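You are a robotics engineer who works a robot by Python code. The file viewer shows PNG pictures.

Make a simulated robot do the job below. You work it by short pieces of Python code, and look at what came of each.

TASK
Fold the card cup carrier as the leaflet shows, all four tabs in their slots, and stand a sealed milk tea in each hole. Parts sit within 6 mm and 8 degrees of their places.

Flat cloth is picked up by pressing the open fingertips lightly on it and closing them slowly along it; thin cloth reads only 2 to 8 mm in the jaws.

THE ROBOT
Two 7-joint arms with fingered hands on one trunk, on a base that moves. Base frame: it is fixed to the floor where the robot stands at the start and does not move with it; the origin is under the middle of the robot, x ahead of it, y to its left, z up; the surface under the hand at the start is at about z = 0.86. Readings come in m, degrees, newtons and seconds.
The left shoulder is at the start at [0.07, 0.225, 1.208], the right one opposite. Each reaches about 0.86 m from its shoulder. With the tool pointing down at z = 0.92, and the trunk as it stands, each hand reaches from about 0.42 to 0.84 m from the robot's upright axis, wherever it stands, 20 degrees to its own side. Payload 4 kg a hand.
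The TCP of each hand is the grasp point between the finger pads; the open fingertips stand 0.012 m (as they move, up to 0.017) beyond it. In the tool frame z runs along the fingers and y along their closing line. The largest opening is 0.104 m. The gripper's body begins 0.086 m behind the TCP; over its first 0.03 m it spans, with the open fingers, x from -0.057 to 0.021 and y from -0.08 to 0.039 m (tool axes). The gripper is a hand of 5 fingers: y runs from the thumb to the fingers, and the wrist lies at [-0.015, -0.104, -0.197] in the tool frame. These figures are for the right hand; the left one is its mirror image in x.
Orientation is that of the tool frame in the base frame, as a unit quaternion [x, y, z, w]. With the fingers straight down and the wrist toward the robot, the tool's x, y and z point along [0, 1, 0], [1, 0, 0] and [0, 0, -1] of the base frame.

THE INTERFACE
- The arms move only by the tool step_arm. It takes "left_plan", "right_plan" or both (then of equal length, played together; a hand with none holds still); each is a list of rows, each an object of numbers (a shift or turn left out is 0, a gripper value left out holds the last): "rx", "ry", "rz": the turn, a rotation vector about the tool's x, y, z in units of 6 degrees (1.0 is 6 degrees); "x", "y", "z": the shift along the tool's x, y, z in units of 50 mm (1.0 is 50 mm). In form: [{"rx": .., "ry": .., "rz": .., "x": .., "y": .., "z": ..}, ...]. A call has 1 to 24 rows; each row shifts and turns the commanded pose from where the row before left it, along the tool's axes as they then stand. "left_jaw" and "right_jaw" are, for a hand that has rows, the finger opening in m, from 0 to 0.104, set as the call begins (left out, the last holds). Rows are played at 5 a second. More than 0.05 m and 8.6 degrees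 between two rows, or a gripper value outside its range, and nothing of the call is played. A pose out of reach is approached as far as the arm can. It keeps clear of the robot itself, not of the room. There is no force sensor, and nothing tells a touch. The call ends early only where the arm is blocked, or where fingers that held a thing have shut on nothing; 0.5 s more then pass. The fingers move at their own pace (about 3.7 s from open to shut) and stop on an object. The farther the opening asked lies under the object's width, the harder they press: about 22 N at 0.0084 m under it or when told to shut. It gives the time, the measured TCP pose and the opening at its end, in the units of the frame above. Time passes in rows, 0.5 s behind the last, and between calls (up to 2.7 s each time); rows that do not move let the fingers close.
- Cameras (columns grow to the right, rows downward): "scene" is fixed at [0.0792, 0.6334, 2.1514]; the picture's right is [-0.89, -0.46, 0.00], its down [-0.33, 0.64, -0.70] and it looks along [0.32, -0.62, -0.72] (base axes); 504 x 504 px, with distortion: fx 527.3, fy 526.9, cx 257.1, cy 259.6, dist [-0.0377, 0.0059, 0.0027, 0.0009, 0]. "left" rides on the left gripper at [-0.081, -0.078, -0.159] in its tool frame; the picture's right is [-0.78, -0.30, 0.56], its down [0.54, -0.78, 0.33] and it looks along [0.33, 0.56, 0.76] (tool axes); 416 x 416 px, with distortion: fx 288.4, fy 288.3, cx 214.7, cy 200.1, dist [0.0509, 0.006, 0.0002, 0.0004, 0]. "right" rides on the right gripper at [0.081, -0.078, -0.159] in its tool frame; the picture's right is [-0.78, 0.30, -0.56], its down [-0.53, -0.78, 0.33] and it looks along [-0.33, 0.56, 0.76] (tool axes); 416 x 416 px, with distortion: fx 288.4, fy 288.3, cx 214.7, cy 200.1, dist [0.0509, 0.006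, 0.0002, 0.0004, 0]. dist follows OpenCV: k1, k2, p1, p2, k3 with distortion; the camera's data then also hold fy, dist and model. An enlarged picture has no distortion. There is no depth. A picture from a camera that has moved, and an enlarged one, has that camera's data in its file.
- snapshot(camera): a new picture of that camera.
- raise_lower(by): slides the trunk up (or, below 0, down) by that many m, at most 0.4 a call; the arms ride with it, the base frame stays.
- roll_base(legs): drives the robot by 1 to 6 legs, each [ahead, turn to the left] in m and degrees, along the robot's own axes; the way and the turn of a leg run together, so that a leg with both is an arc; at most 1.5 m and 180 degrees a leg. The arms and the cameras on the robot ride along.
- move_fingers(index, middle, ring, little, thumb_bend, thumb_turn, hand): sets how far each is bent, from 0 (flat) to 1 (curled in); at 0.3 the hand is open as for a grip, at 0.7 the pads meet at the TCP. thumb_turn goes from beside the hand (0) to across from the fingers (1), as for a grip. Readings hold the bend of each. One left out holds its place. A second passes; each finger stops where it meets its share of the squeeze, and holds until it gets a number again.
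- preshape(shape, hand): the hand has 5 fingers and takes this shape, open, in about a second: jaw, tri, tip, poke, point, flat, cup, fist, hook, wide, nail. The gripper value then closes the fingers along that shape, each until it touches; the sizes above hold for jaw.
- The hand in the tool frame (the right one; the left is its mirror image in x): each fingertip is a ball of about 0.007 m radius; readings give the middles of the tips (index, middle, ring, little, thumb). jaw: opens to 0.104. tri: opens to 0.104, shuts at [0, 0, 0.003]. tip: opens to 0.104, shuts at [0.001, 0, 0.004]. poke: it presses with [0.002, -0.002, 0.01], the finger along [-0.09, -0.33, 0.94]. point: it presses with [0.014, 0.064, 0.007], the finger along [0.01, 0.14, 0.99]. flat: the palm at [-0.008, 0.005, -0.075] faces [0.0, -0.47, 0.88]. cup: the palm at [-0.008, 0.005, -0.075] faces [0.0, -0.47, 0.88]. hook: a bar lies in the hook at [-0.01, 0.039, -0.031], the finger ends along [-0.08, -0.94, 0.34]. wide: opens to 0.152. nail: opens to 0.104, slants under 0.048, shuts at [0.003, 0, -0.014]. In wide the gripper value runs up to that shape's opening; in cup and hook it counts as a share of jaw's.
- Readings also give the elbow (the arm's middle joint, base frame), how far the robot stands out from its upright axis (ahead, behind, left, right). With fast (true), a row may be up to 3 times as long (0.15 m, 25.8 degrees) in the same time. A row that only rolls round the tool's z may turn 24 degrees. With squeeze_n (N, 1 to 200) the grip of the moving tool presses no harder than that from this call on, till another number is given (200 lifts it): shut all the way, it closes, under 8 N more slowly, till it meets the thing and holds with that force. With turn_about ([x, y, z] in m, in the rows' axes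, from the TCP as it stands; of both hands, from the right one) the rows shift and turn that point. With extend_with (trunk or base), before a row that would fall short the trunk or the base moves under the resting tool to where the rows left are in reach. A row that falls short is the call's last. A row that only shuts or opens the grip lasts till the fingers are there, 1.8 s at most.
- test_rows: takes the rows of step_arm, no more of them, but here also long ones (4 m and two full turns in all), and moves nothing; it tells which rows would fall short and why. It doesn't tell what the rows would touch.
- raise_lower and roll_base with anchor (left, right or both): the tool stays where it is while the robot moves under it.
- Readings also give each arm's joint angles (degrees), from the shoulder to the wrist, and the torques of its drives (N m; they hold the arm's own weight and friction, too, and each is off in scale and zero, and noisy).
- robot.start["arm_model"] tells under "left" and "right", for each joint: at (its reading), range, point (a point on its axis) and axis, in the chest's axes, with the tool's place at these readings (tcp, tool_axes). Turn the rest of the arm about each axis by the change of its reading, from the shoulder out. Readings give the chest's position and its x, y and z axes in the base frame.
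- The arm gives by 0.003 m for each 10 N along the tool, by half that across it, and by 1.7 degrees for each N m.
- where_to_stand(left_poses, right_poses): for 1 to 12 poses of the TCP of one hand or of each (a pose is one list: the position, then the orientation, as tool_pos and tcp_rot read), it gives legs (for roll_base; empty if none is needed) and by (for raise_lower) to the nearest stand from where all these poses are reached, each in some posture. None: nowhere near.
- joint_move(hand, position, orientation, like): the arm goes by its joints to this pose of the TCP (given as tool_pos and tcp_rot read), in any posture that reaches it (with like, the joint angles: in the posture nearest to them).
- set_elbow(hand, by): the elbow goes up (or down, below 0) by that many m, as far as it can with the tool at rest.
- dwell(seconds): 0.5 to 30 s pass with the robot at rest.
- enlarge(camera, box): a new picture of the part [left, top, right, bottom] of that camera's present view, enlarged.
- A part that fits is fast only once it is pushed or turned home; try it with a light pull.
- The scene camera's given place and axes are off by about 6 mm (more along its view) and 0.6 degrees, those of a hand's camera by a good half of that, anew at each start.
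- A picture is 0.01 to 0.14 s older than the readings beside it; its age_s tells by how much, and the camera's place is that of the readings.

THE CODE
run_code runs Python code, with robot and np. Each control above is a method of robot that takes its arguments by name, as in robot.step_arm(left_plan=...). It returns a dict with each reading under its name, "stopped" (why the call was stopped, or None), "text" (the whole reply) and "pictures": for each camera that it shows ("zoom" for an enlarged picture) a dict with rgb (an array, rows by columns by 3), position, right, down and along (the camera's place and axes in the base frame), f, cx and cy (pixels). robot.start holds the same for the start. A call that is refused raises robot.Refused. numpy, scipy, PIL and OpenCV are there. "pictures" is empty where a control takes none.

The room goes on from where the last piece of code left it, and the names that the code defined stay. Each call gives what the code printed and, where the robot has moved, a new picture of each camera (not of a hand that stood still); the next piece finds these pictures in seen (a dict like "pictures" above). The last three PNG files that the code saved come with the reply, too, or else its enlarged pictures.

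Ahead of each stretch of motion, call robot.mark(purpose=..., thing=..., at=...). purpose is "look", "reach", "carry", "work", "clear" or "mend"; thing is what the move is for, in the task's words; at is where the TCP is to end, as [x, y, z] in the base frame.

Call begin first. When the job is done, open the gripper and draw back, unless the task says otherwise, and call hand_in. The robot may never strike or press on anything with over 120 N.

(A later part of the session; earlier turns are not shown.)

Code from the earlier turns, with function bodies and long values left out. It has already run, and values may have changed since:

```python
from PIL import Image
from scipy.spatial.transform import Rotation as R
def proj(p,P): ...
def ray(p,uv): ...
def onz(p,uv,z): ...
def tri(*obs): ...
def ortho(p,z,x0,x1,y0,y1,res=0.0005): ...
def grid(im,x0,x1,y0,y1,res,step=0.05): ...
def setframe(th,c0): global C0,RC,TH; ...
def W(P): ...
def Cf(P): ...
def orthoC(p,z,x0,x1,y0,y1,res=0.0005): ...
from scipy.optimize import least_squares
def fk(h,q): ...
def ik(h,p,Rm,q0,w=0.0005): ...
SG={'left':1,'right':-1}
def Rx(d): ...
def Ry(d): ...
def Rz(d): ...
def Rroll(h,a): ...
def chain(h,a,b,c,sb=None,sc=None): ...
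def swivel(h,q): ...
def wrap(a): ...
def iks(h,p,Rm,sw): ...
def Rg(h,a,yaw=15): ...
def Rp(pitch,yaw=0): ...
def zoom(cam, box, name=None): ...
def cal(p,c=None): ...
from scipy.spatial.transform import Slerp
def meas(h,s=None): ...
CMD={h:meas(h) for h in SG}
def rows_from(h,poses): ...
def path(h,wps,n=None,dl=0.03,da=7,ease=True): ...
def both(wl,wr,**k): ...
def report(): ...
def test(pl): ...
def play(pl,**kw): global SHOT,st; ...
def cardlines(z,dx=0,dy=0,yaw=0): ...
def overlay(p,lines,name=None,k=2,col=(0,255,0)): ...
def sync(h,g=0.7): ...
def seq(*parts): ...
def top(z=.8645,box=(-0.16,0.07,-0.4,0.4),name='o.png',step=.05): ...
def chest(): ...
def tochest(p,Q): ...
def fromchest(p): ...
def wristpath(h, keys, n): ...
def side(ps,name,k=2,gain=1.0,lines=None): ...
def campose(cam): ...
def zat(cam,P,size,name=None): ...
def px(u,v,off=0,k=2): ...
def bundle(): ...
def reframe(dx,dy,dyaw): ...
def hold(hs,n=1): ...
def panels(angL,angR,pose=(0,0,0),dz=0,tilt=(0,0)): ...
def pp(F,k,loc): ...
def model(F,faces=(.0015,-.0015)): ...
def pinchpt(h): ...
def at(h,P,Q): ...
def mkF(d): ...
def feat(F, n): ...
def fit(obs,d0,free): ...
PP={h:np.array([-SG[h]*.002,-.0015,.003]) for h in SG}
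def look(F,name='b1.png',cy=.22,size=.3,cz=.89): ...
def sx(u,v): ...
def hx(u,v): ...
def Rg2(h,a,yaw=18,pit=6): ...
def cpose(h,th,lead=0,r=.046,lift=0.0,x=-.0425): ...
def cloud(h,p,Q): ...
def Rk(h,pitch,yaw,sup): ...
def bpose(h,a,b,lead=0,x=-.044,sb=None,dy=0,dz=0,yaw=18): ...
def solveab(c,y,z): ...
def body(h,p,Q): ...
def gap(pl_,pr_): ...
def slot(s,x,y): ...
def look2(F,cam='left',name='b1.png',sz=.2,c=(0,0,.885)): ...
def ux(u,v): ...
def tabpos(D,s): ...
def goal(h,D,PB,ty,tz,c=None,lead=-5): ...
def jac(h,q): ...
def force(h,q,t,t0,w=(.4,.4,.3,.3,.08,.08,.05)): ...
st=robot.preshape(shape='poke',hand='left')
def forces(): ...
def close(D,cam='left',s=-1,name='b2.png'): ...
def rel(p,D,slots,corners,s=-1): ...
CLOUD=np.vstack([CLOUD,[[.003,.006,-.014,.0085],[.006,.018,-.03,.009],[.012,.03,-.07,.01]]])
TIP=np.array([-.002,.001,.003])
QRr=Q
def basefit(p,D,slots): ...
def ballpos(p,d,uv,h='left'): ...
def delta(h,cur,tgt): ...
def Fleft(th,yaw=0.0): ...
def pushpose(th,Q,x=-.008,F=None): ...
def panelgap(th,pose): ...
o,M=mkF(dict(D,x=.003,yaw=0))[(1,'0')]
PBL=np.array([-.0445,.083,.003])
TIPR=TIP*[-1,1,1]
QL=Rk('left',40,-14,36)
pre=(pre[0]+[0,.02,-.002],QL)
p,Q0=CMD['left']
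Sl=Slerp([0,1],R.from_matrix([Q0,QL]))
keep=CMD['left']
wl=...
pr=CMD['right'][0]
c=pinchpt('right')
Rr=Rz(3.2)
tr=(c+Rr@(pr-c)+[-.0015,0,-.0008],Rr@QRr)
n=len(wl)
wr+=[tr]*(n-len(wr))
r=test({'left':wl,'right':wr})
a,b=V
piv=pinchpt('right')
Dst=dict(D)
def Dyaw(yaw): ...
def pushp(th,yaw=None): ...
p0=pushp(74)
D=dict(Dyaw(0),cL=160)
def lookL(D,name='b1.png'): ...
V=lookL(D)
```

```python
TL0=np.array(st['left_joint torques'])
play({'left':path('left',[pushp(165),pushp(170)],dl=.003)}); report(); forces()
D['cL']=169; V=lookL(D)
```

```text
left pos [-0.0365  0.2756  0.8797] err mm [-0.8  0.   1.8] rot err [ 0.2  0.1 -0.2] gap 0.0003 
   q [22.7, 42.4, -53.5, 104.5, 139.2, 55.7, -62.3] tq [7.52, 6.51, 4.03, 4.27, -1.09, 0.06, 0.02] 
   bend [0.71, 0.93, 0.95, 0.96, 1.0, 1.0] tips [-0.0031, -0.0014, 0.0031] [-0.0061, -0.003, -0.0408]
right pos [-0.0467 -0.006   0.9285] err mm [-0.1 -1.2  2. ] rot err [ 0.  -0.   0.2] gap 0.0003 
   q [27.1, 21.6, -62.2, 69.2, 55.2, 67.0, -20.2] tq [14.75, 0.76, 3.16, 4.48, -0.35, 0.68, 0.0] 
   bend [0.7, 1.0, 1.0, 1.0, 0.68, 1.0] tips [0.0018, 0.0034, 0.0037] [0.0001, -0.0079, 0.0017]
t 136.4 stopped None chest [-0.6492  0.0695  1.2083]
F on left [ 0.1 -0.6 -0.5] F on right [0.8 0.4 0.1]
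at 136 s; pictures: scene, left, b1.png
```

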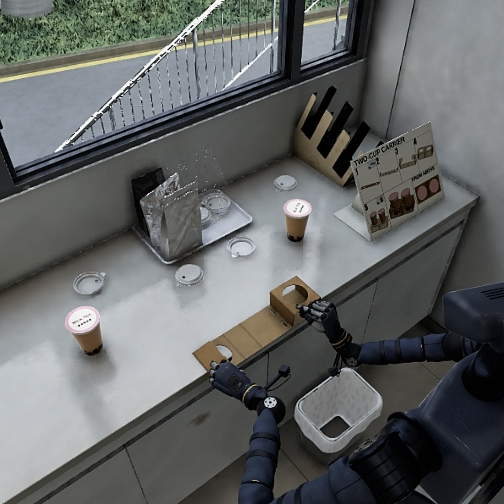

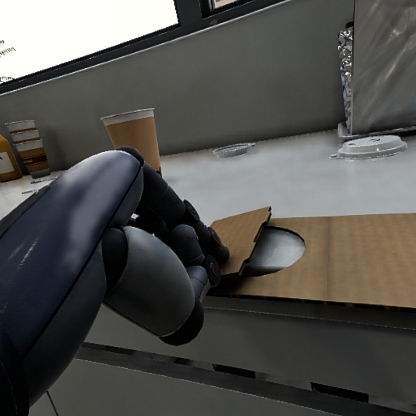

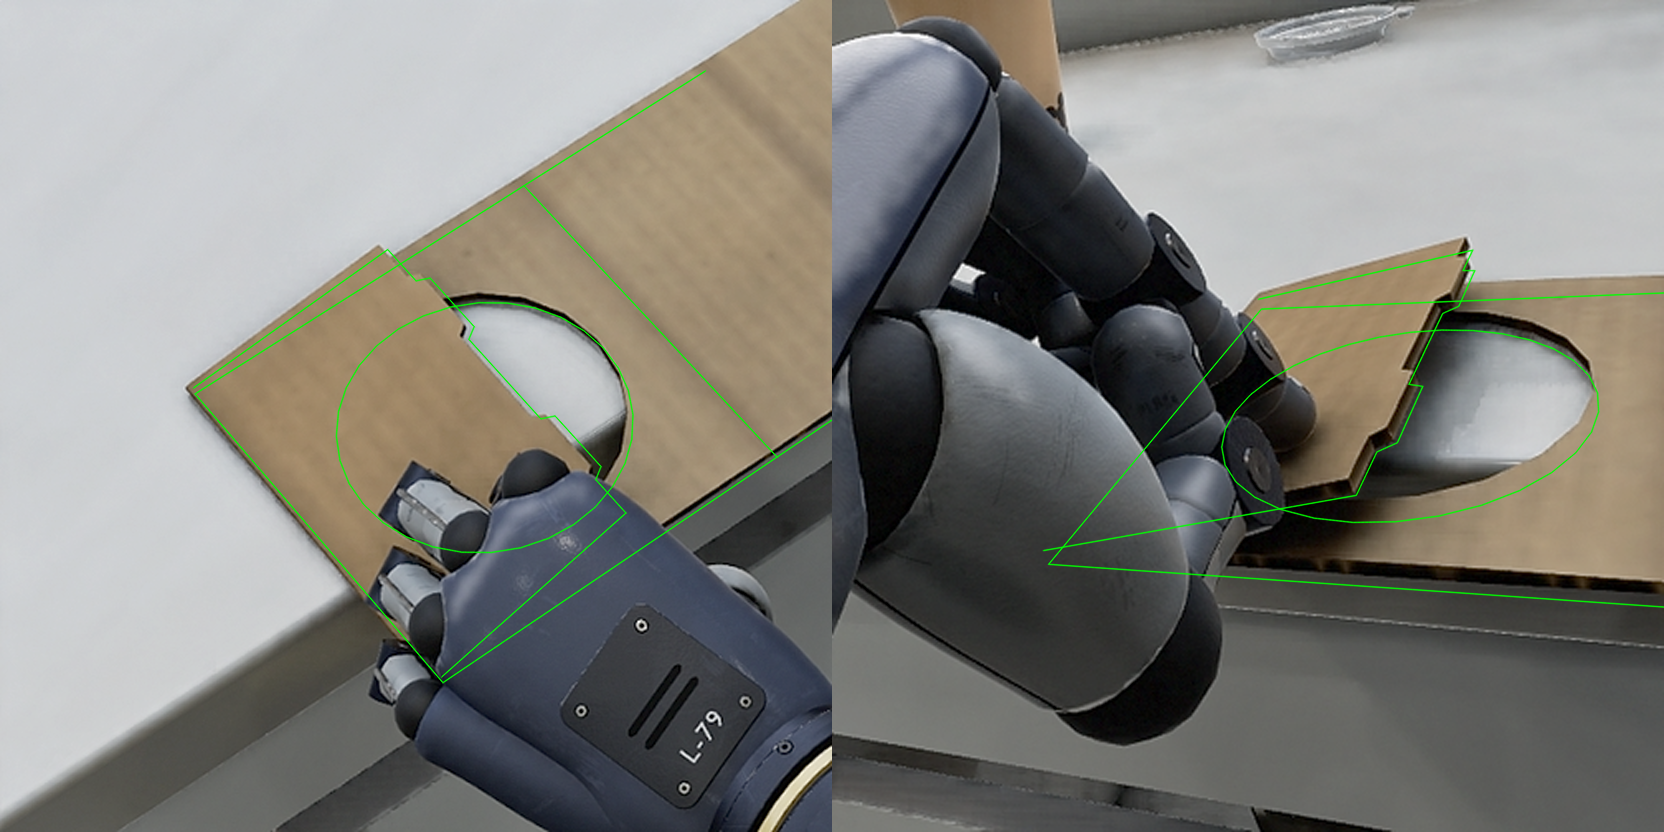

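```python
robot.mark(purpose='clear',thing='left end panel of the card cup carrier',at=list(W(pushp(76,0)[0])))
play({'left':path('left',[pushp(t,0.1) for t in np.linspace(164,76,12)],dl=.009)}); report()
D['cL']=88; V=lookL(D)
```

```text
left pos [-0.0363  0.3361  0.9115] err mm [-0.1 -0.9 -0.9] rot err [ 0.2  0.1 -0.2] gap 0.0003 
   q [22.2, 52.7, -49.4, 108.7, 145.5, 51.4, -61.0] tq [7.67, 10.19, 5.2, 3.8, -1.27, -0.04, 0.04] 
   bend [0.71, 0.93, 0.95, 0.96, 1.0, 1.0] tips [-0.0023, 0.0018, 0.0034] [-0.0061, -0.003, -0.0408]
right pos [-0.0466 -0.0059  0.9286] err mm [-0.  -1.1  2.1] rot err [-0.1  0.   0.2] gap 0.0003 
   q [27.1, 21.6, -62.2, 69.2, 55.2, 67.0, -20.2] tq [14.56, 0.58, 3.06, 3.92, -0.24, 0.48, -0.05] 
   bend [0.7, 1.0, 1.0, 1.0, 0.68, 1.0] tips [0.0012, 0.0028, 0.0045] [0.001, -0.0078, 0.001]
t 139.1 stopped None chest [-0.6492  0.0697  1.2083]
at 139 s; pictures: scene, left, b1.png
```

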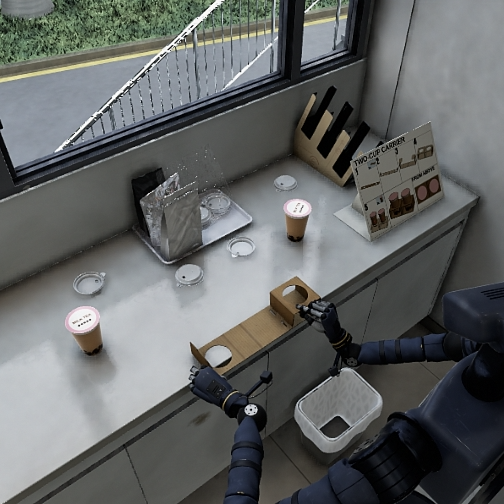

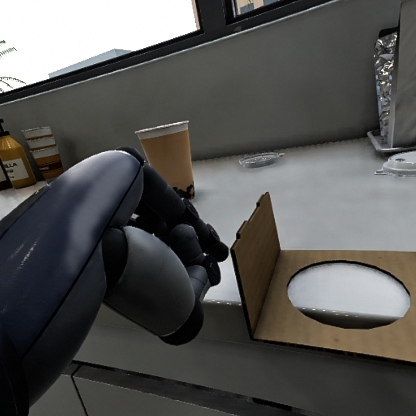

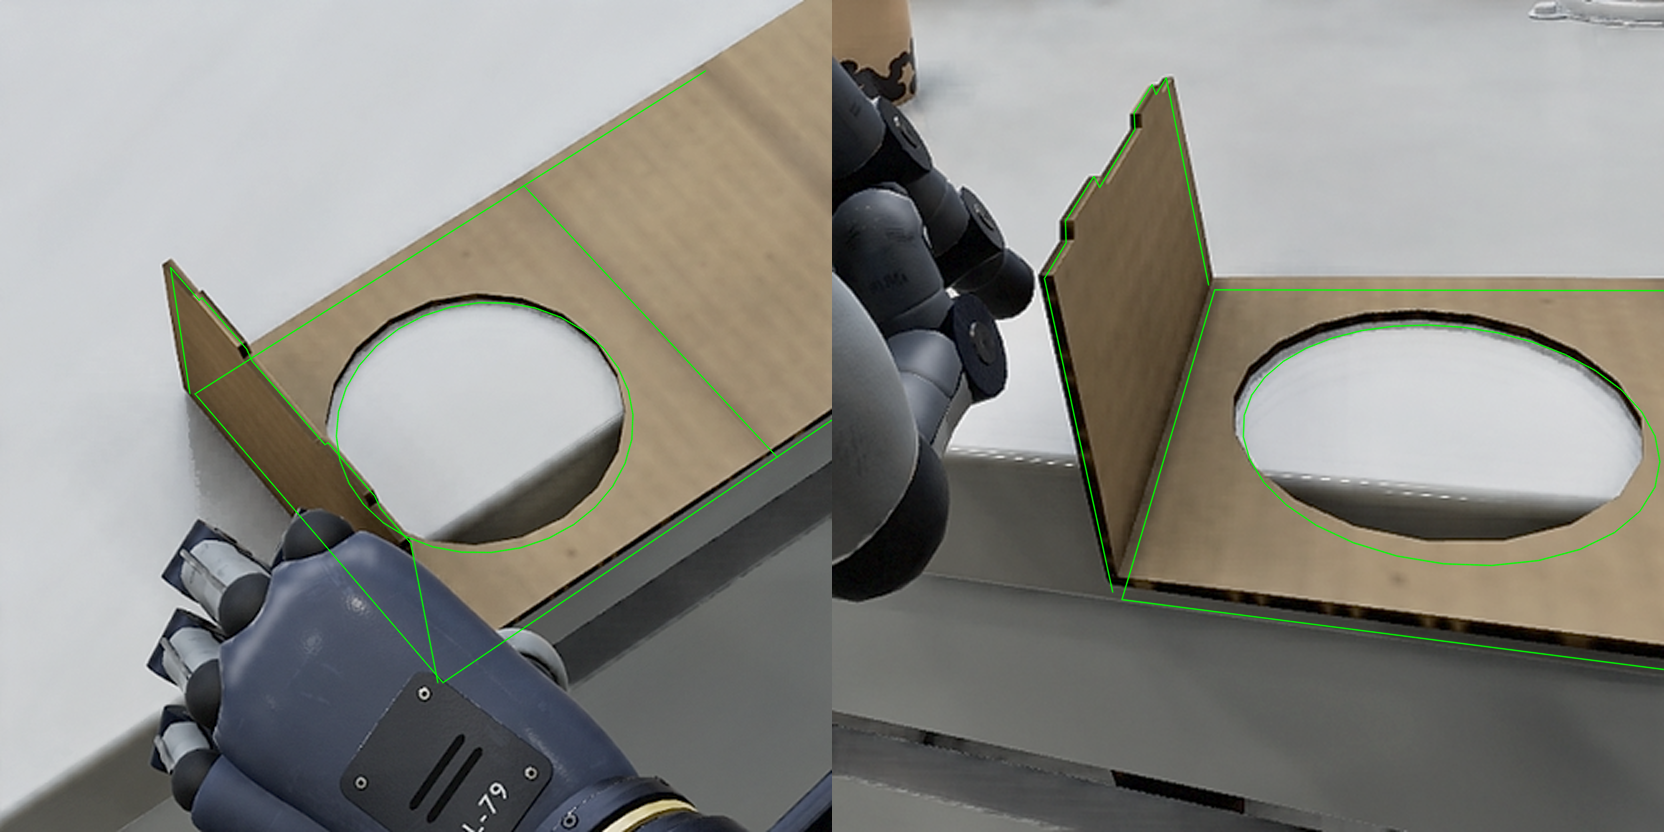

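```python
a,b=V
D=fit([(a,'LCFo',ux(163,264)),(a,'LBFo',ux(186,390)),(b,'LCFi',ux(1173,77)),(b,'LCNo',ux(1039,277)),(b,'LBFi',ux(1214,278)),(b,'LBNi',ux(1119,577))],D,['cL','x','y'])
D['yaw']=0.0
sync('left',.7); sync('right',.5)
def bp(h,a,b,lead=0,pb=(-.044,.084,0.),yaw=18):
    k='L' if h=='left' else 'R'; d=dict(D); d['a'+k],d['b'+k]=a,b
    return at(h,pp(mkF(d),(SG[h],'B'),pb),Rg2(h,a+b+lead,yaw,4))
robot.mark(purpose='reach',thing='left top panel of the card cup carrier',at=list(W(bp('left',0,0,15)[0])))
pre=bp('left',0,0,15,(-.078,.084,0.001)); p,Q0=CMD['left']; Sl=Slerp([0,1],R.from_matrix([Q0,pre[1]]))
wl=path('left',[(p+[-.04,.003,0],Sl(.06).as_matrix()),([-.092,.31,.885],Sl(.55).as_matrix()),pre],dl=.018,da=7.5); n=len(wl)
pr,Qr=CMD['right']
wr=[(pr,Qr)]*5+path('right',[(pr+[-.035,0,0],Qr),(pr+[-.04,0,.02],Slerp([0,1],R.from_matrix([Qr,Rk('right',40,30,33)]))(.55).as_matrix())],n=n-5,dl=.01)
print(n,min(gap(a_,b_)[0] for a_,b_ in zip(wl,wr)))
r=test({'left':wl,'right':wr})
if 'every row is in reach' in r:
    play({'left':wl,'right':wr},right_jaw=0.026); report()
    V=[zat('scene',[0,.26,.89],.25),zat('scene',[0,.02,.89],.25)]; side(V,'b1.png',k=1.6,gain=1.2,lines=model(mkF(D),(.0015,)))
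```

```text
{'aL': 0.0, 'bL': 0.0, 'cL': 87.8, 'aR': 91.1, 'bR': 87.7, 'cR': 93.6, 'x': 0.0022, 'y': 0.0296, 'yaw': 0.0, 'dz': 0.0, 'tx': 0.0, 'ty': 0.0}
res [-0.3  1.1 -1.6  2.6  0.1 -1.1  0.4 -1.9  0.6 -0.5  2.   1.3]
25 0.095
every row is in reach
left fingertips at the last pose, as now bent (base frame): [[0.507, -0.027, 0.859], [0.456, -0.034, 0.86], [0.447, -0.05, 0.859], [0.439, -0.061, 0.857], [0.464, -0.02, 0.863]]
right fingertips at the last pose, as now bent (base frame): [[0.384, -0.291, 0.949], [0.322, -0.298, 0.963], [0.314, -0.314, 0.959], [0.306, -0.324, 0.956], [0.379, -0.289, 0.939]]
left pos [-0.0781  0.2897  0.8592] err mm [0.2 1.2 0.7] rot err [-0.2  0.   0.4] gap 0.0003 
   q [5.5, 5.1, -23.1, 103.9, 142.1, 73.7, 36.6] tq [7.21, -0.72, 0.46, 6.05, -0.89, -0.36, -0.04] 
   bend [0.71, 0.93, 0.95, 0.96, 1.0, 1.0] tips [-0.0023, 0.0018, 0.0034] [-0.0061, -0.003, -0.0408]
right pos [-0.0874 -0.0021  0.9467] err mm [-0.8  3.2 -0.8] rot err [-0.2 -0.  -0. ] gap 0.0261 
   q [12.5, 28.2, -48.4, 106.2, 96.7, 38.6, -58.3] tq [10.9, 2.02, 3.18, 5.14, -0.64, 0.4, 0.05] 
   bend [0.59, 0.93, 0.95, 0.96, 0.6, 1.0] tips [-0.0002, 0.0205, 0.0033] [-0.0004, -0.0201, 0.003]
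t 145.0 stopped None chest [-0.6502  0.0694  1.2085]
at 145 s; pictures: scene, right, left, b1.png
```

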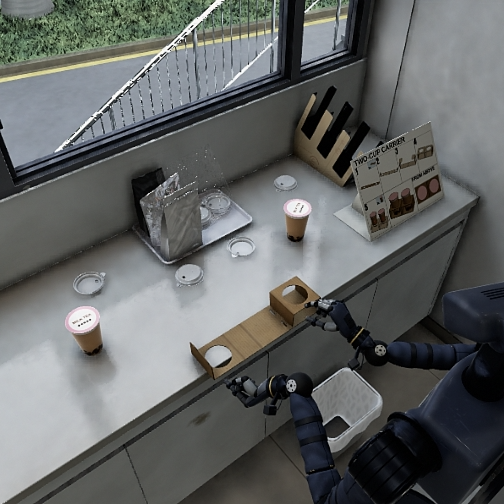

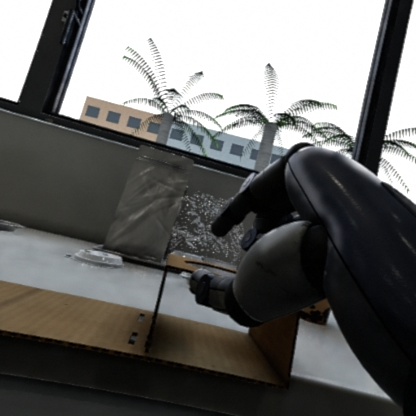

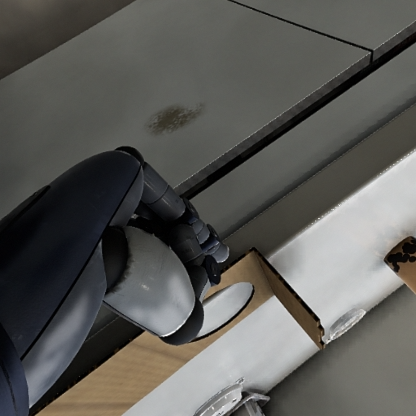

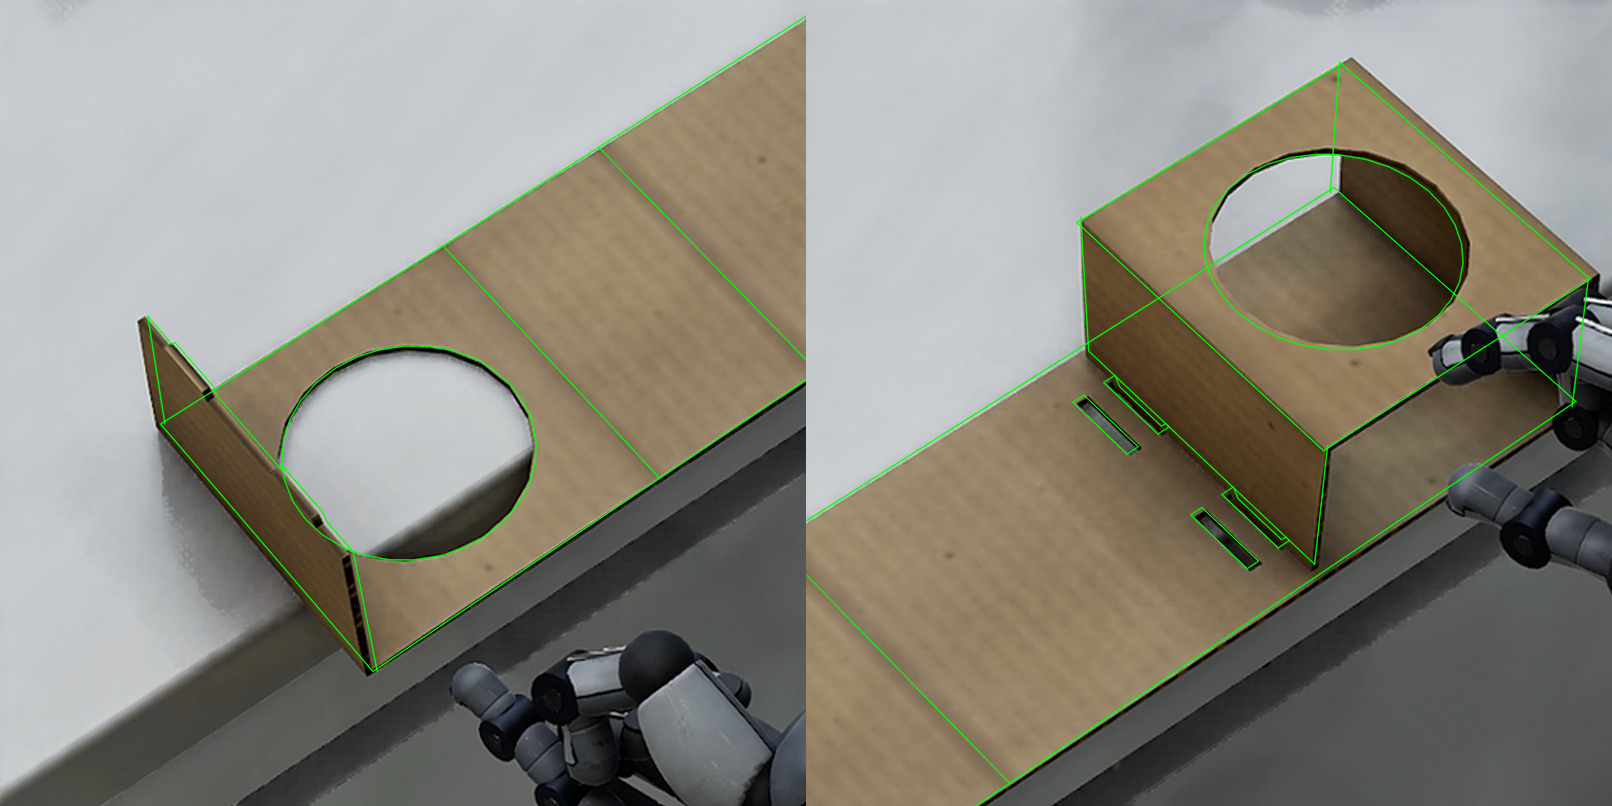

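```python
D.update(x=.0012,y=.0288,yaw=-.1); o,M=mkF(D)[(1,'0')]
Z0=zat('right',o+M@[-.035,-.003,.005],.05)
st=robot.preshape(shape='poke',hand='right'); st=robot.preshape(shape='tip',hand='left')
for h in SG: sync(h,.7)
QHR=Rk('right',41,30,33); phr=o+M@[-.003,-.0125,.063+.0015+.007]-QHR@TIPR; print(phr)
robot.mark(purpose='work',thing='right tabs into their slots',at=list(W(phr)))
pl=both([bp('left',0,0,15,(-.070,.084,0.001))],[(phr+[-.035,0,.026],QHR),(phr+[0,0,.008],QHR)],dl=.014,da=6)
play(pl,left_jaw=0.026); report(); TR0=np.array(st['right_joint torques']); sync('right',.7)
Z1=zat('right',o+M@[-.035,-.003,.005],.05)
pl=both([bp('left',0,0,15,(-.044,.084,0.001))],[(phr+[0,0,-.006],QHR)],dl=.006)
play(pl); report(); forces()
Z=[Z1,zat('right',o+M@[-.035,-.003,.005],.05)]; side(Z,'b2.png',gain=1.9); side([Z0],'b3.png',gain=1.9)
```

```text
[-0.0043  0.0136  0.9339]
left pos [-0.0704  0.2864  0.8584] err mm [ 0.5 -1.5 -0.1] rot err [-0.1  0.1  0.3] gap 0.025 
   q [6.7, 4.6, -23.0, 102.4, 142.2, 73.4, 36.5] tq [7.1, -0.62, 0.64, 6.29, -0.95, -0.42, 0.0] 
   bend [0.6, 0.93, 0.95, 0.96, 0.61, 1.0] tips [0.0, 0.0194, 0.004] [-0.0004, -0.0205, 0.0034]
right pos [-0.0042  0.0127  0.9418] err mm [ 0.1 -0.8 -0.1] rot err [ 0.3  0.2 -0.3] gap 0.0 
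   q [31.1, 24.3, -50.0, 100.4, 154.6, 44.2, -91.6] tq [16.07, 0.74, 4.19, 4.88, -0.62, -0.47, -0.08] 
   bend [0.71, 0.93, 0.95, 0.96, 1.0, 1.0] tips [0.0029, 0.0012, 0.0026] [0.0054, -0.0029, -0.0419]
t 150.0 stopped None chest [-0.6502  0.0694  1.2085]
left pos [-0.0471  0.2864  0.8587] err mm [-2.2 -1.4  0.2] rot err [-0.2 -0.   0.3] gap 0.0259 
   q [10.4, 3.6, -22.2, 97.7, 143.0, 72.1, 36.2] tq [7.71, -1.54, 0.49, 6.62, -0.91, -0.35, -0.02] 
   bend [0.6, 0.93, 0.95, 0.96, 0.6, 1.0] tips [0.0, 0.0194, 0.004] [-0.0004, -0.0205, 0.0034]
right pos [-0.0052  0.0146  0.9328] err mm [-0.9  1.   4.9] rot err [ 0.2 -0.1 -0.2] gap 0.0 
   q [30.1, 23.8, -50.0, 99.0, 152.4, 42.7, -90.3] tq [12.36, 1.83, 2.68, 2.39, -0.21, 0.27, -0.28] 
   bend [0.7, 0.93, 0.95, 0.96, 1.0, 1.0] tips [0.0014, 0.003, 0.0038] [0.0054, -0.0029, -0.0419]
t 151.7 stopped None chest [-0.6503  0.0705  1.2072]
F on left [12.9  9.5 -7.2] F on right [0.7 1.4 5.3]
at 152 s; pictures: scene, right, left, b2.png, b3.png
```

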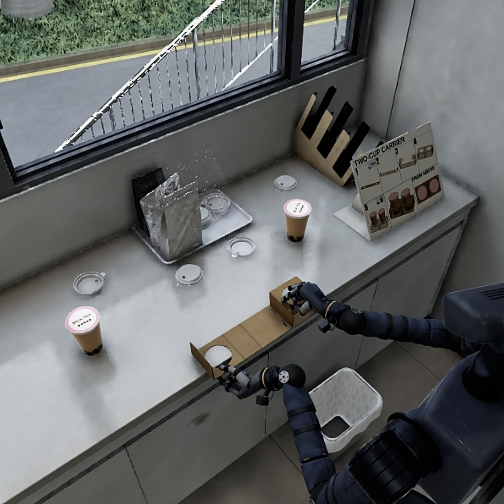

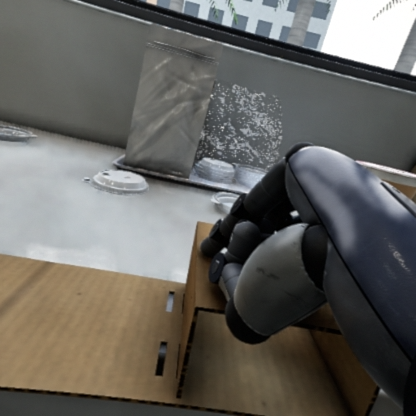

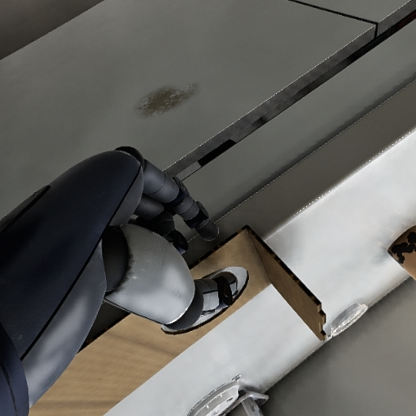

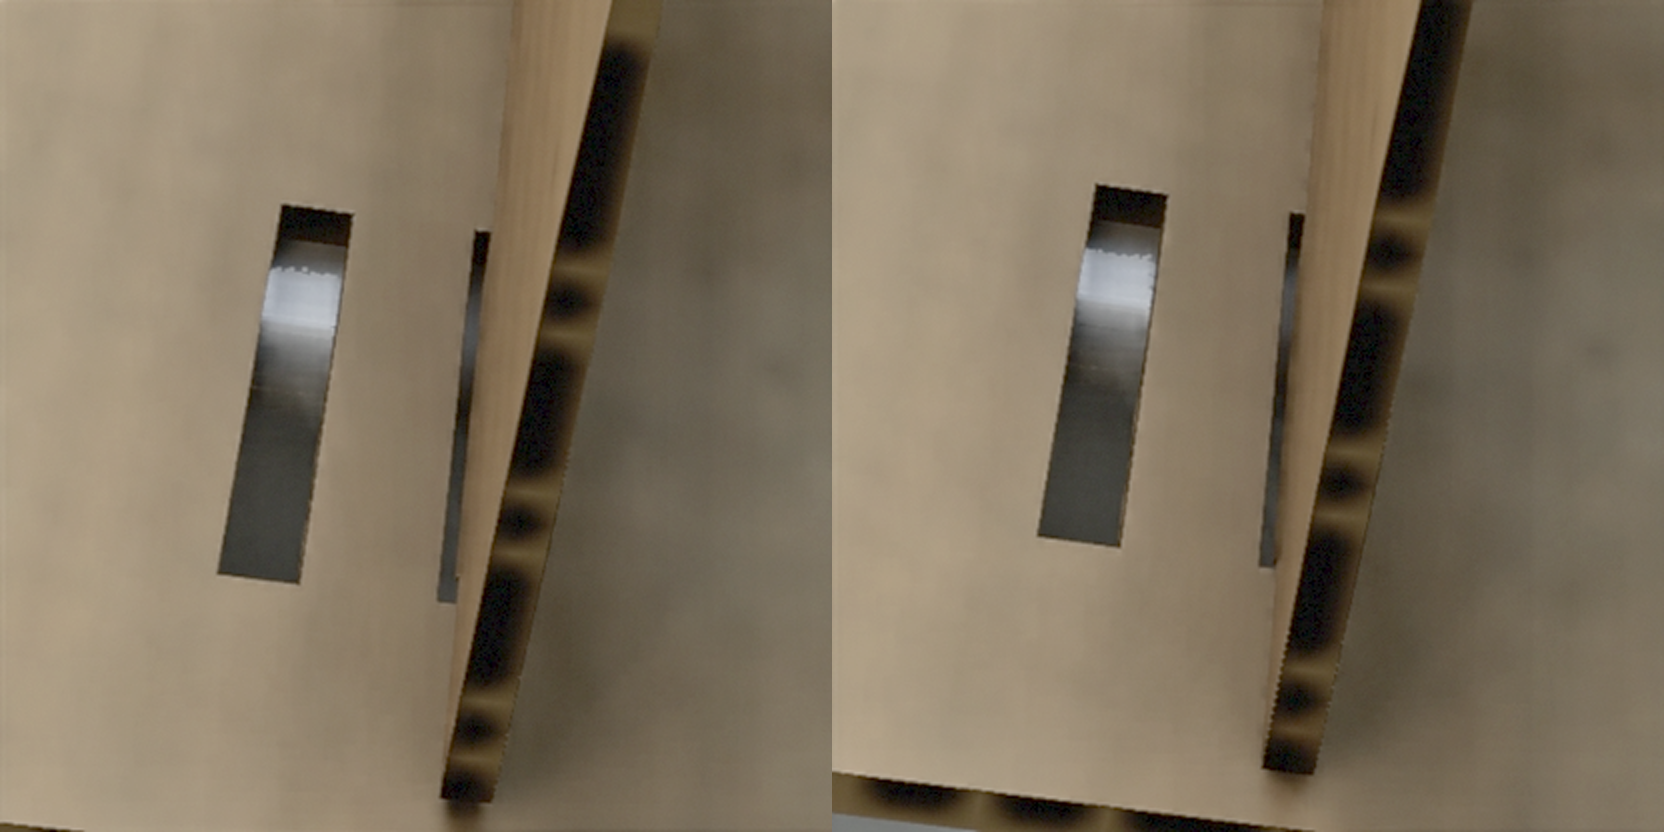

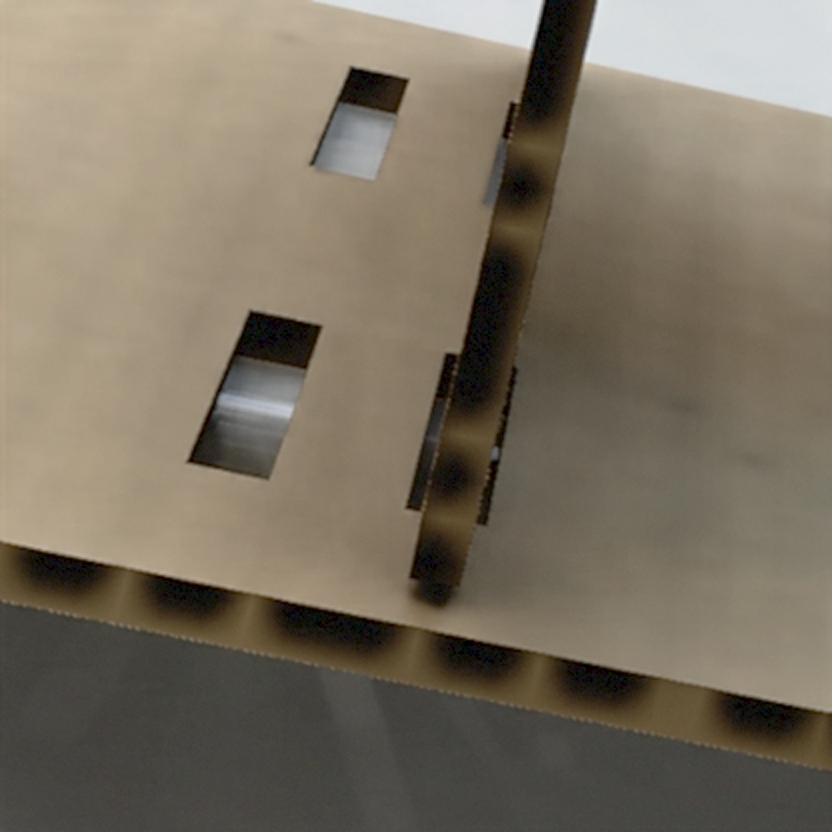

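```python
SL=[slot(1,-.015,.0085),slot(1,-.041,.0085),slot(1,-.041,.004),slot(-1,-.015,.004),slot(-1,-.041,.004)]
rel(Z[0],D,list(zip(SL,[hx(*u) for u in [(282,204),(217,574),(300,584),(475,230),(437,601)]])),[hx(441,798),hx(493,803),hx(611,0)])
rel(Z[1],D,list(zip(SL,[hx(*u) for u in [(1096,184),(1037,536),(1120,547),(1290,212),(1258,567)]])),[hx(1262,769),hx(1314,775),hx(1421,0)]);
```

```text
base [ 0.0021  0.0276 -0.3027 -0.0001] res 1.1 corners (y,z) mm [[5.2, 2.39], [8.02, 2.46], [3.75, 56.23]]
base [ 0.0011  0.0285 -0.3137 -0.0001] res 1.0 corners (y,z) mm [[5.18, 1.36], [7.98, 1.4], [3.33, 51.65]]
at 152 s; pictures: none, as the robot has not moved
```

```python
D.update(x=.0012,y=.0286,yaw=-.2)
sync('left',.7)
play(hold(['left']),left_jaw=0.0,squeeze_n=11); report()
F=mkF(D); o_,M_=F[(1,'B')]; PB=(pinchpt('left')-o_)@M_; print(PB)
if st['left_finger_gap']<0.005:
    pb=(PB[0],PB[1],0)
    robot.mark(purpose='work',thing='left top panel of the card cup carrier',at=list(W(bp('left',4,86,3,pb)[0])))
    wp=[bp('left',np.interp(t,[0,30,90],[0,1,3]),t-np.interp(t,[0,30,90],[0,1,3]),np.interp(t,[0,50],[15,3]),(PB[0],PB[1]-.0015*t/90,0)) for t in np.linspace(6,90,15)]
    play({'left':path('left',wp,dl=.01,da=6.5)}); report()
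    D.update(aL=4,bL=86); V=[zat('scene',[0,.17,.91],.28),zoom('left',[86,166,336,416])]; side(V,'b1.png',k=1.6,gain=1.3,lines=model(mkF(D),(.0015,)))
```

```text
left pos [-0.047   0.2863  0.8589] err mm [-0.6 -0.5  0.3] rot err [-0.  -0.   0.1] gap 0.0 
   q [10.4, 3.6, -22.2, 97.8, 143.0, 72.2, 36.2] tq [8.05, -1.15, 0.56, 6.0, -0.83, -0.45, 0.02] 
   bend [0.7, 0.94, 0.96, 0.98, 0.67, 1.0] tips [-0.002, 0.0026, 0.0021] [-0.0013, -0.012, 0.0029]
right pos [-0.0049  0.0143  0.9331] err mm [-0.6  0.7  5.2] rot err [ 0.1 -0.1 -0.1] gap 0.0 
   q [30.1, 23.8, -50.0, 99.0, 152.4, 42.7, -90.3] tq [11.45, 2.13, 2.45, 2.85, -0.04, 0.24, -0.32] 
   bend [0.7, 0.93, 0.95, 0.96, 1.0, 1.0] tips [0.0029, 0.0021, 0.003] [0.0054, -0.0029, -0.0419]
t 153.2 stopped None chest [-0.6501  0.0705  1.2072]
[-0.046   0.0831  0.0012]
left pos [-0.045   0.2083  0.9462] err mm [ 1.7 -1.1  2. ] rot err [ 0.3 -0.3 -0.2] gap 0.0023 
   q [24.4, 7.9, -53.8, 74.4, 97.6, 91.8, 14.6] tq [9.18, -2.04, 1.73, 5.36, -1.52, 0.0, -0.04] 
   bend [0.7, 1.0, 1.0, 1.0, 0.68, 1.0] tips [-0.0024, 0.0052, 0.0041] [-0.0005, -0.0076, 0.0017]
right pos [-0.0046  0.0135  0.9318] err mm [-0.3 -0.   3.9] rot err [ 0.2 -0.2 -0.2] gap 0.0 
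   q [30.1, 23.8, -50.0, 99.0, 152.3, 42.7, -90.2] tq [10.38, 1.97, 1.6, 2.52, 0.22, 0.23, -0.3] 
   bend [0.71, 0.93, 0.95, 0.96, 1.0, 1.0] tips [0.0016, 0.0016, 0.0032] [0.0054, -0.0029, -0.0419]
t 156.9 stopped None chest [-0.6502  0.0703  1.2072]
at 157 s; pictures: scene, left, b1.png
```

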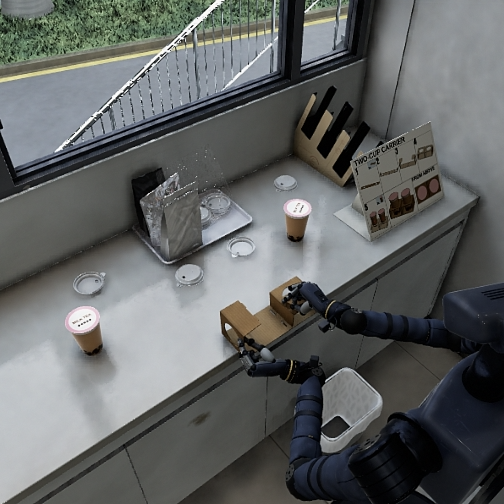

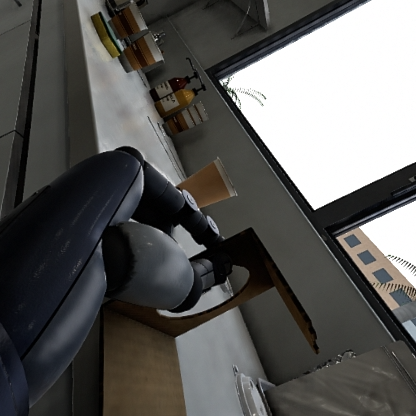

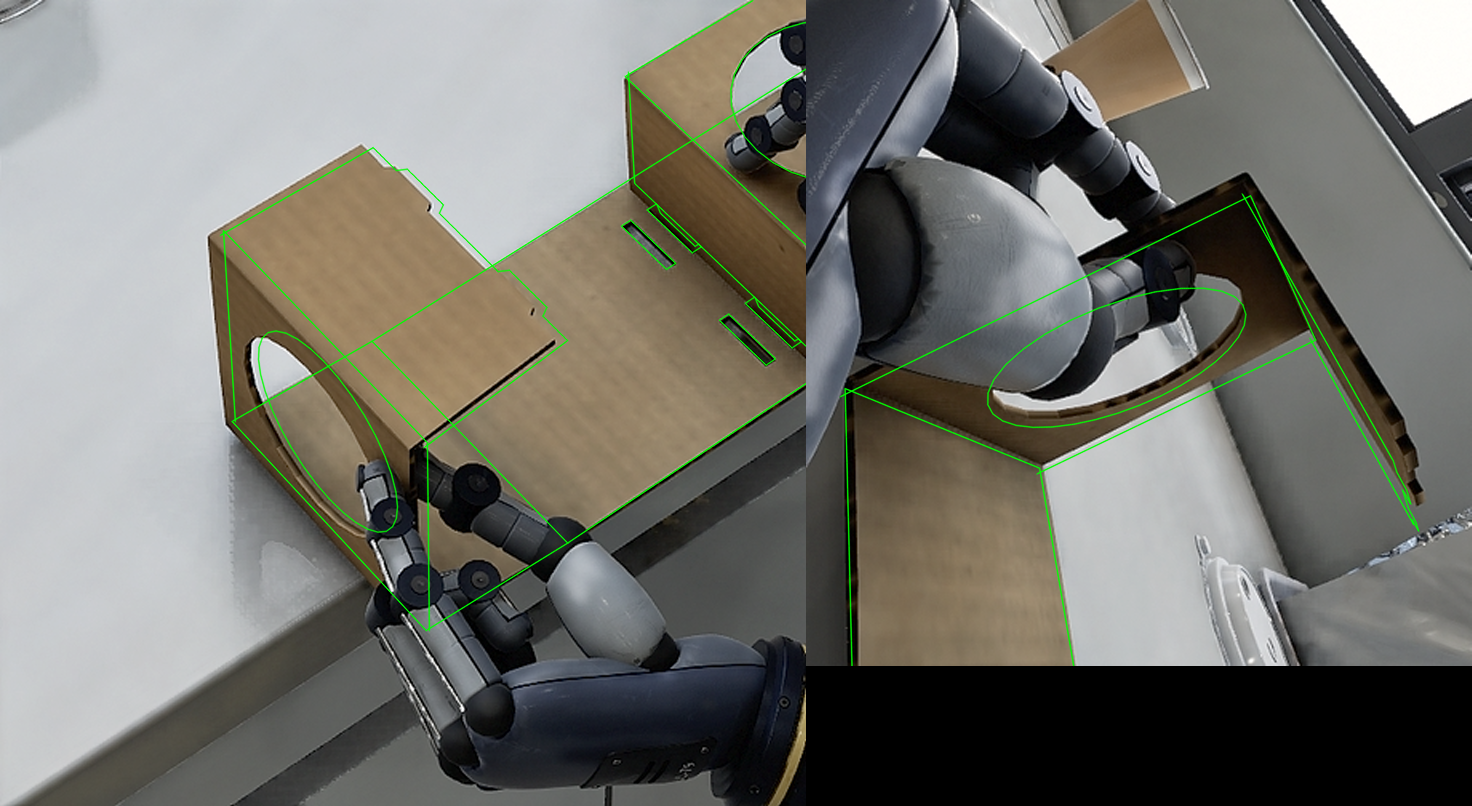

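```python
PB=np.array([-.046,.0815,.004]); D['cL']=89
ab=solveab(89,.0068,.012); print(ab)
wp=[bp('left',4+(ab[0]-4)*u,85+(ab[1]-85)*u,3-6*u,PB) for u in np.linspace(0,1,16)[1:]]
print([gap(w,CMD['right'])[0] for w in wp],gap(goal('left',D,PB,.0063,-.0018,lead=-3)[0],CMD['right']))
robot.mark(purpose='work',thing='left tabs into their slots',at=list(W(goal('left',D,PB,.0063,-.0018)[0][0])))
pl={'left':path('left',wp,dl=.01,da=6)}
if 'every row is in reach' in test(pl):
    play(pl); report()
    D.update(aL=ab[0],bL=ab[1]); Y0=D['y']; V=look2(mkF(D),'right',sz=.17,c=(-.01,.01,.89))
    Z=[zat('right',o+M@[-.04,.003,.008],.055),zoom('left',[80,150,346,416])]; side(Z,'b2.png',gain=1.9)
```

```text
[79.6932 92.1262]
[np.float64(0.046), np.float64(0.042), np.float64(0.04), np.float64(0.04), np.float64(0.042), np.float64(0.046), np.float64(0.052), np.float64(0.052), np.float64(0.052), np.float64(0.055), np.float64(0.059), np.float64(0.055), np.float64(0.047), np.float64(0.039), np.float64(0.033)] (np.float64(0.027), (np.int64(18), np.int64(7)))
every row is in reach
left fingertips at the last pose, as now bent (base frame): [[0.449, -0.239, 0.941], [0.41, -0.191, 0.923], [0.416, -0.176, 0.918], [0.42, -0.164, 0.915], [0.449, -0.239, 0.928]]
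left pos [-0.0461  0.0764  0.9346] err mm [ 1.1  0.4 -0.1] rot err [ 0.1 -0.3 -0.4] gap 0.0033 
   q [33.6, 13.3, -74.6, 64.0, 70.8, 78.5, -28.9] tq [10.23, -1.6, 3.36, 4.07, -0.43, 0.28, 0.03] 
   bend [0.7, 1.0, 1.0, 1.0, 0.68, 1.0] tips [-0.0024, 0.0052, 0.0041] [-0.0005, -0.0076, 0.0017]
right pos [-0.0057  0.0149  0.9314] err mm [-1.4  1.3  3.5] rot err [ 0.2  0.  -0.1] gap 0.0 
   q [30.1, 23.9, -50.1, 99.1, 152.5, 42.7, -90.3] tq [12.64, 1.46, 2.95, 2.7, -0.21, 0.15, -0.22] 
   bend [0.69, 0.93, 0.95, 0.96, 1.0, 1.0] tips [0.0016, 0.0026, 0.0037] [0.0054, -0.0029, -0.0419]
t 161.5 stopped None chest [-0.6506  0.0705  1.2069]
at 162 s; pictures: scene, left, b1.png, b2.png
```

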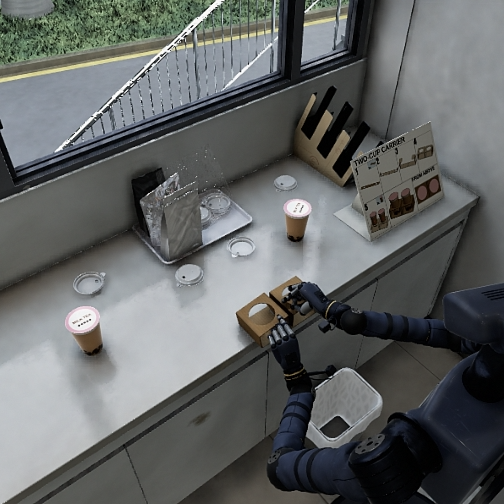

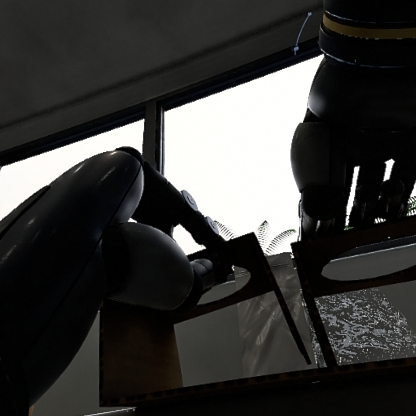

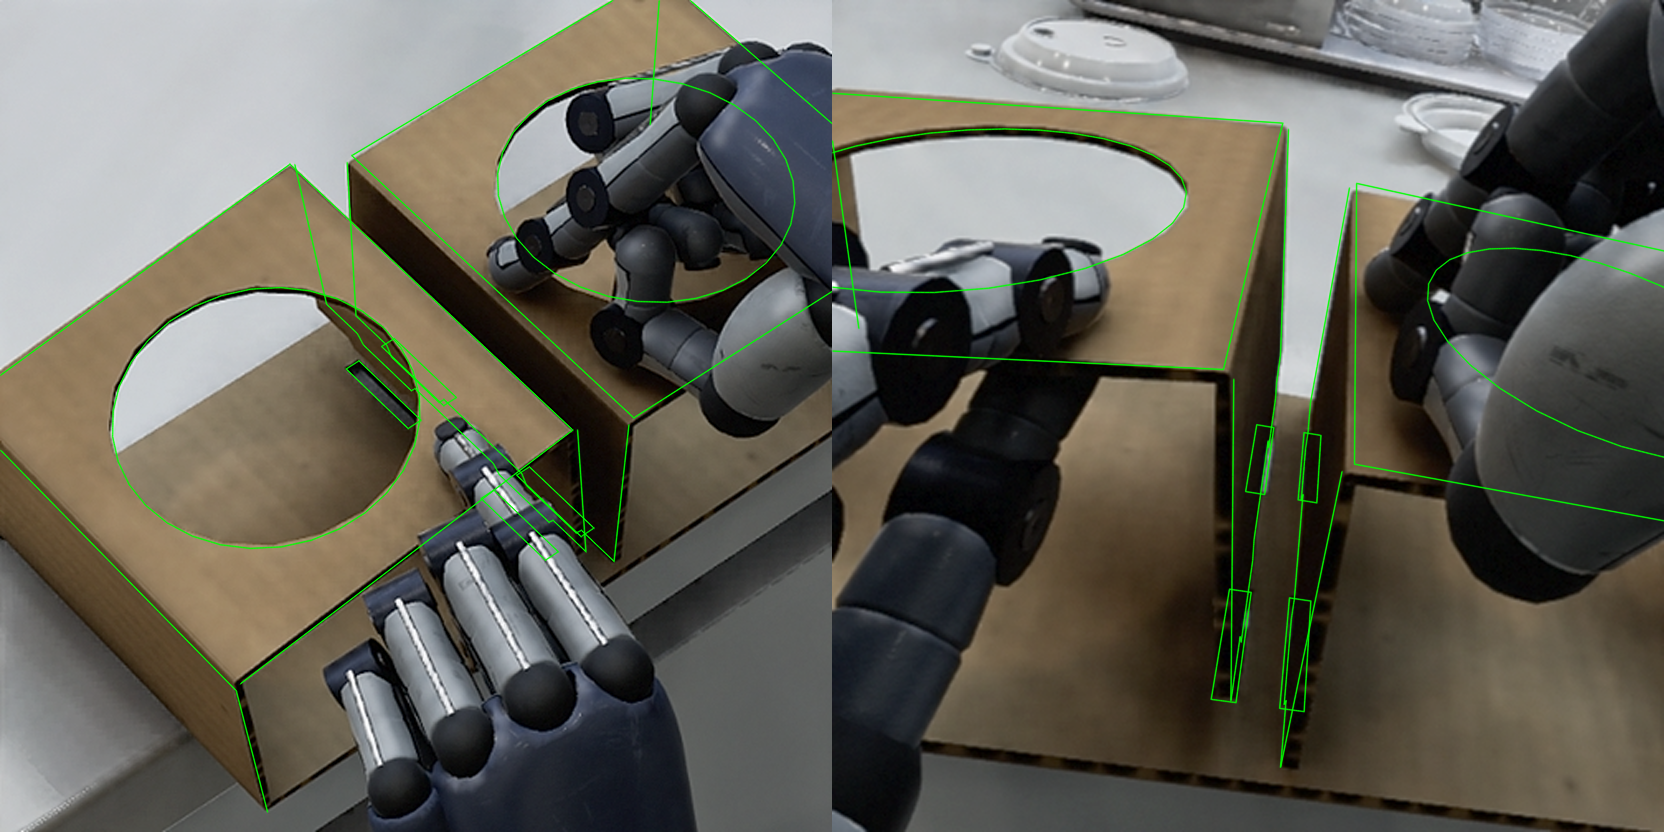

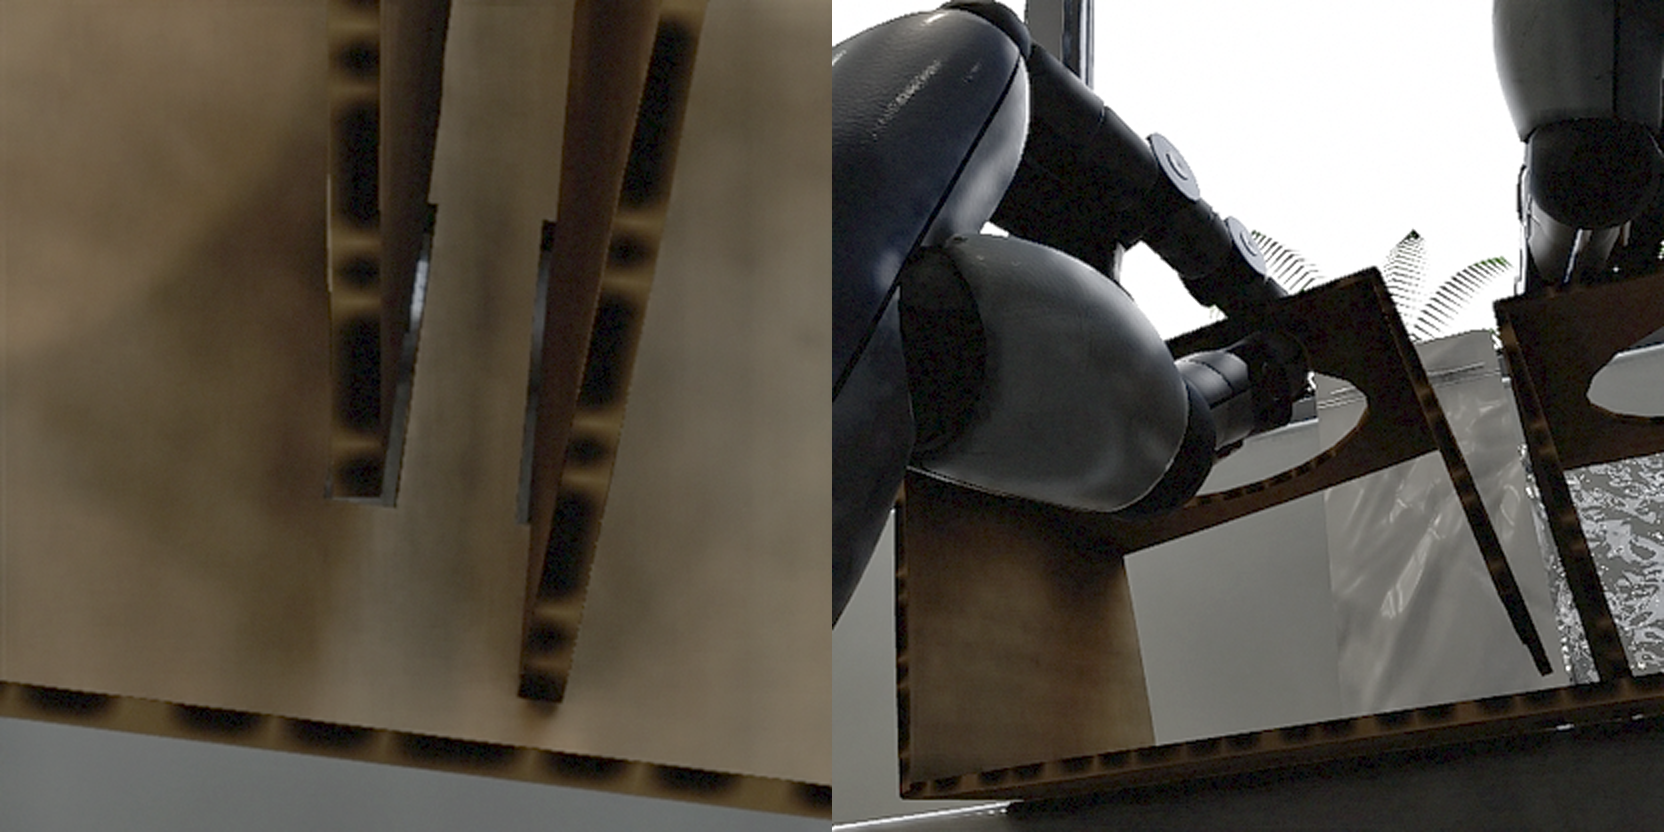

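```python
SL=[slot(1,-.015,.004),slot(1,-.041,.0085),slot(1,-.041,.004),slot(-1,-.015,.004),slot(-1,-.041,.004)]
c_=rel(Z[0],D,list(zip(SL,[hx(*u) for u in [(437,205),(323,499),(396,508),(543,219),(516,522)]])),[hx(381,497),hx(333,497),hx(379,0)],s=1)
def tabfrom(c_):
    e=(c_[0]-c_[2])[1:]; e/=np.linalg.norm(e); t=(c_[0]+c_[1])[1:]/2+.0033*e; lean=np.degrees(np.arctan2(-e[0],-e[1]))
    c=least_squares(lambda c:sum(solveab(c[0],*t))+c[0]-(270-lean),[88.],diff_step=1e-3).x[0]
    print('tab tip mm',(t*1000).round(2),'lean',round(lean,1),'c',round(c,1)); return t[0],t[1],c
cur=tabfrom(c_)
p,QLl=CMD['left']; d1=delta('left',cur,(.0066,.008,cur[2])); d2=delta('left',cur,(.0066,.0042,cur[2])); print(d2)
play({'left':path('left',[(p+d1,Rx(3)@QLl),(p+d2,Rx(5)@QLl)],dl=.002,da=1.5)}); report()
Z=[zat('right',o+M@[-.04,.003,.008],.055),zoom('left',[80,150,346,416])]; side(Z,'b2.png',gain=1.9)
```

```text
base [ 0.0018  0.0281 -0.3834 -0.    ] res 1.5 corners (y,z) mm [[5.88, 15.71], [8.67, 15.21], [12.18, 50.99]]
tab tip mm [ 6.7  12.21] lean 10.1 c 88.2
[-0.     -0.0047 -0.0051]
left pos [-0.0455  0.0713  0.9291] err mm [ 1.7  0.  -0.5] rot err [-0.2 -0.3 -0.2] gap 0.0033 
   q [33.9, 14.3, -75.4, 64.5, 69.7, 76.2, -31.7] tq [10.56, -0.82, 3.1, 4.28, -0.52, 0.26, -0.01] 
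   bend [0.7, 1.0, 1.0, 1.0, 0.68, 1.0] tips [-0.0024, 0.0052, 0.0041] [-0.0005, -0.0076, 0.0017]
right pos [-0.0058  0.015   0.9313] err mm [-1.4  1.4  3.4] rot err [ 0.2  0.  -0.1] gap 0.0 
   q [30.1, 23.9, -50.1, 99.1, 152.5, 42.7, -90.3] tq [12.93, 1.58, 2.85, 2.76, -0.24, 0.13, -0.24] 
   bend [0.69, 0.93, 0.95, 0.96, 1.0, 1.0] tips [0.0016, 0.0026, 0.0037] [0.0054, -0.0029, -0.0419]
t 162.8 stopped None chest [-0.6506  0.0705  1.2069]
at 163 s; pictures: scene, left, b2.png
```

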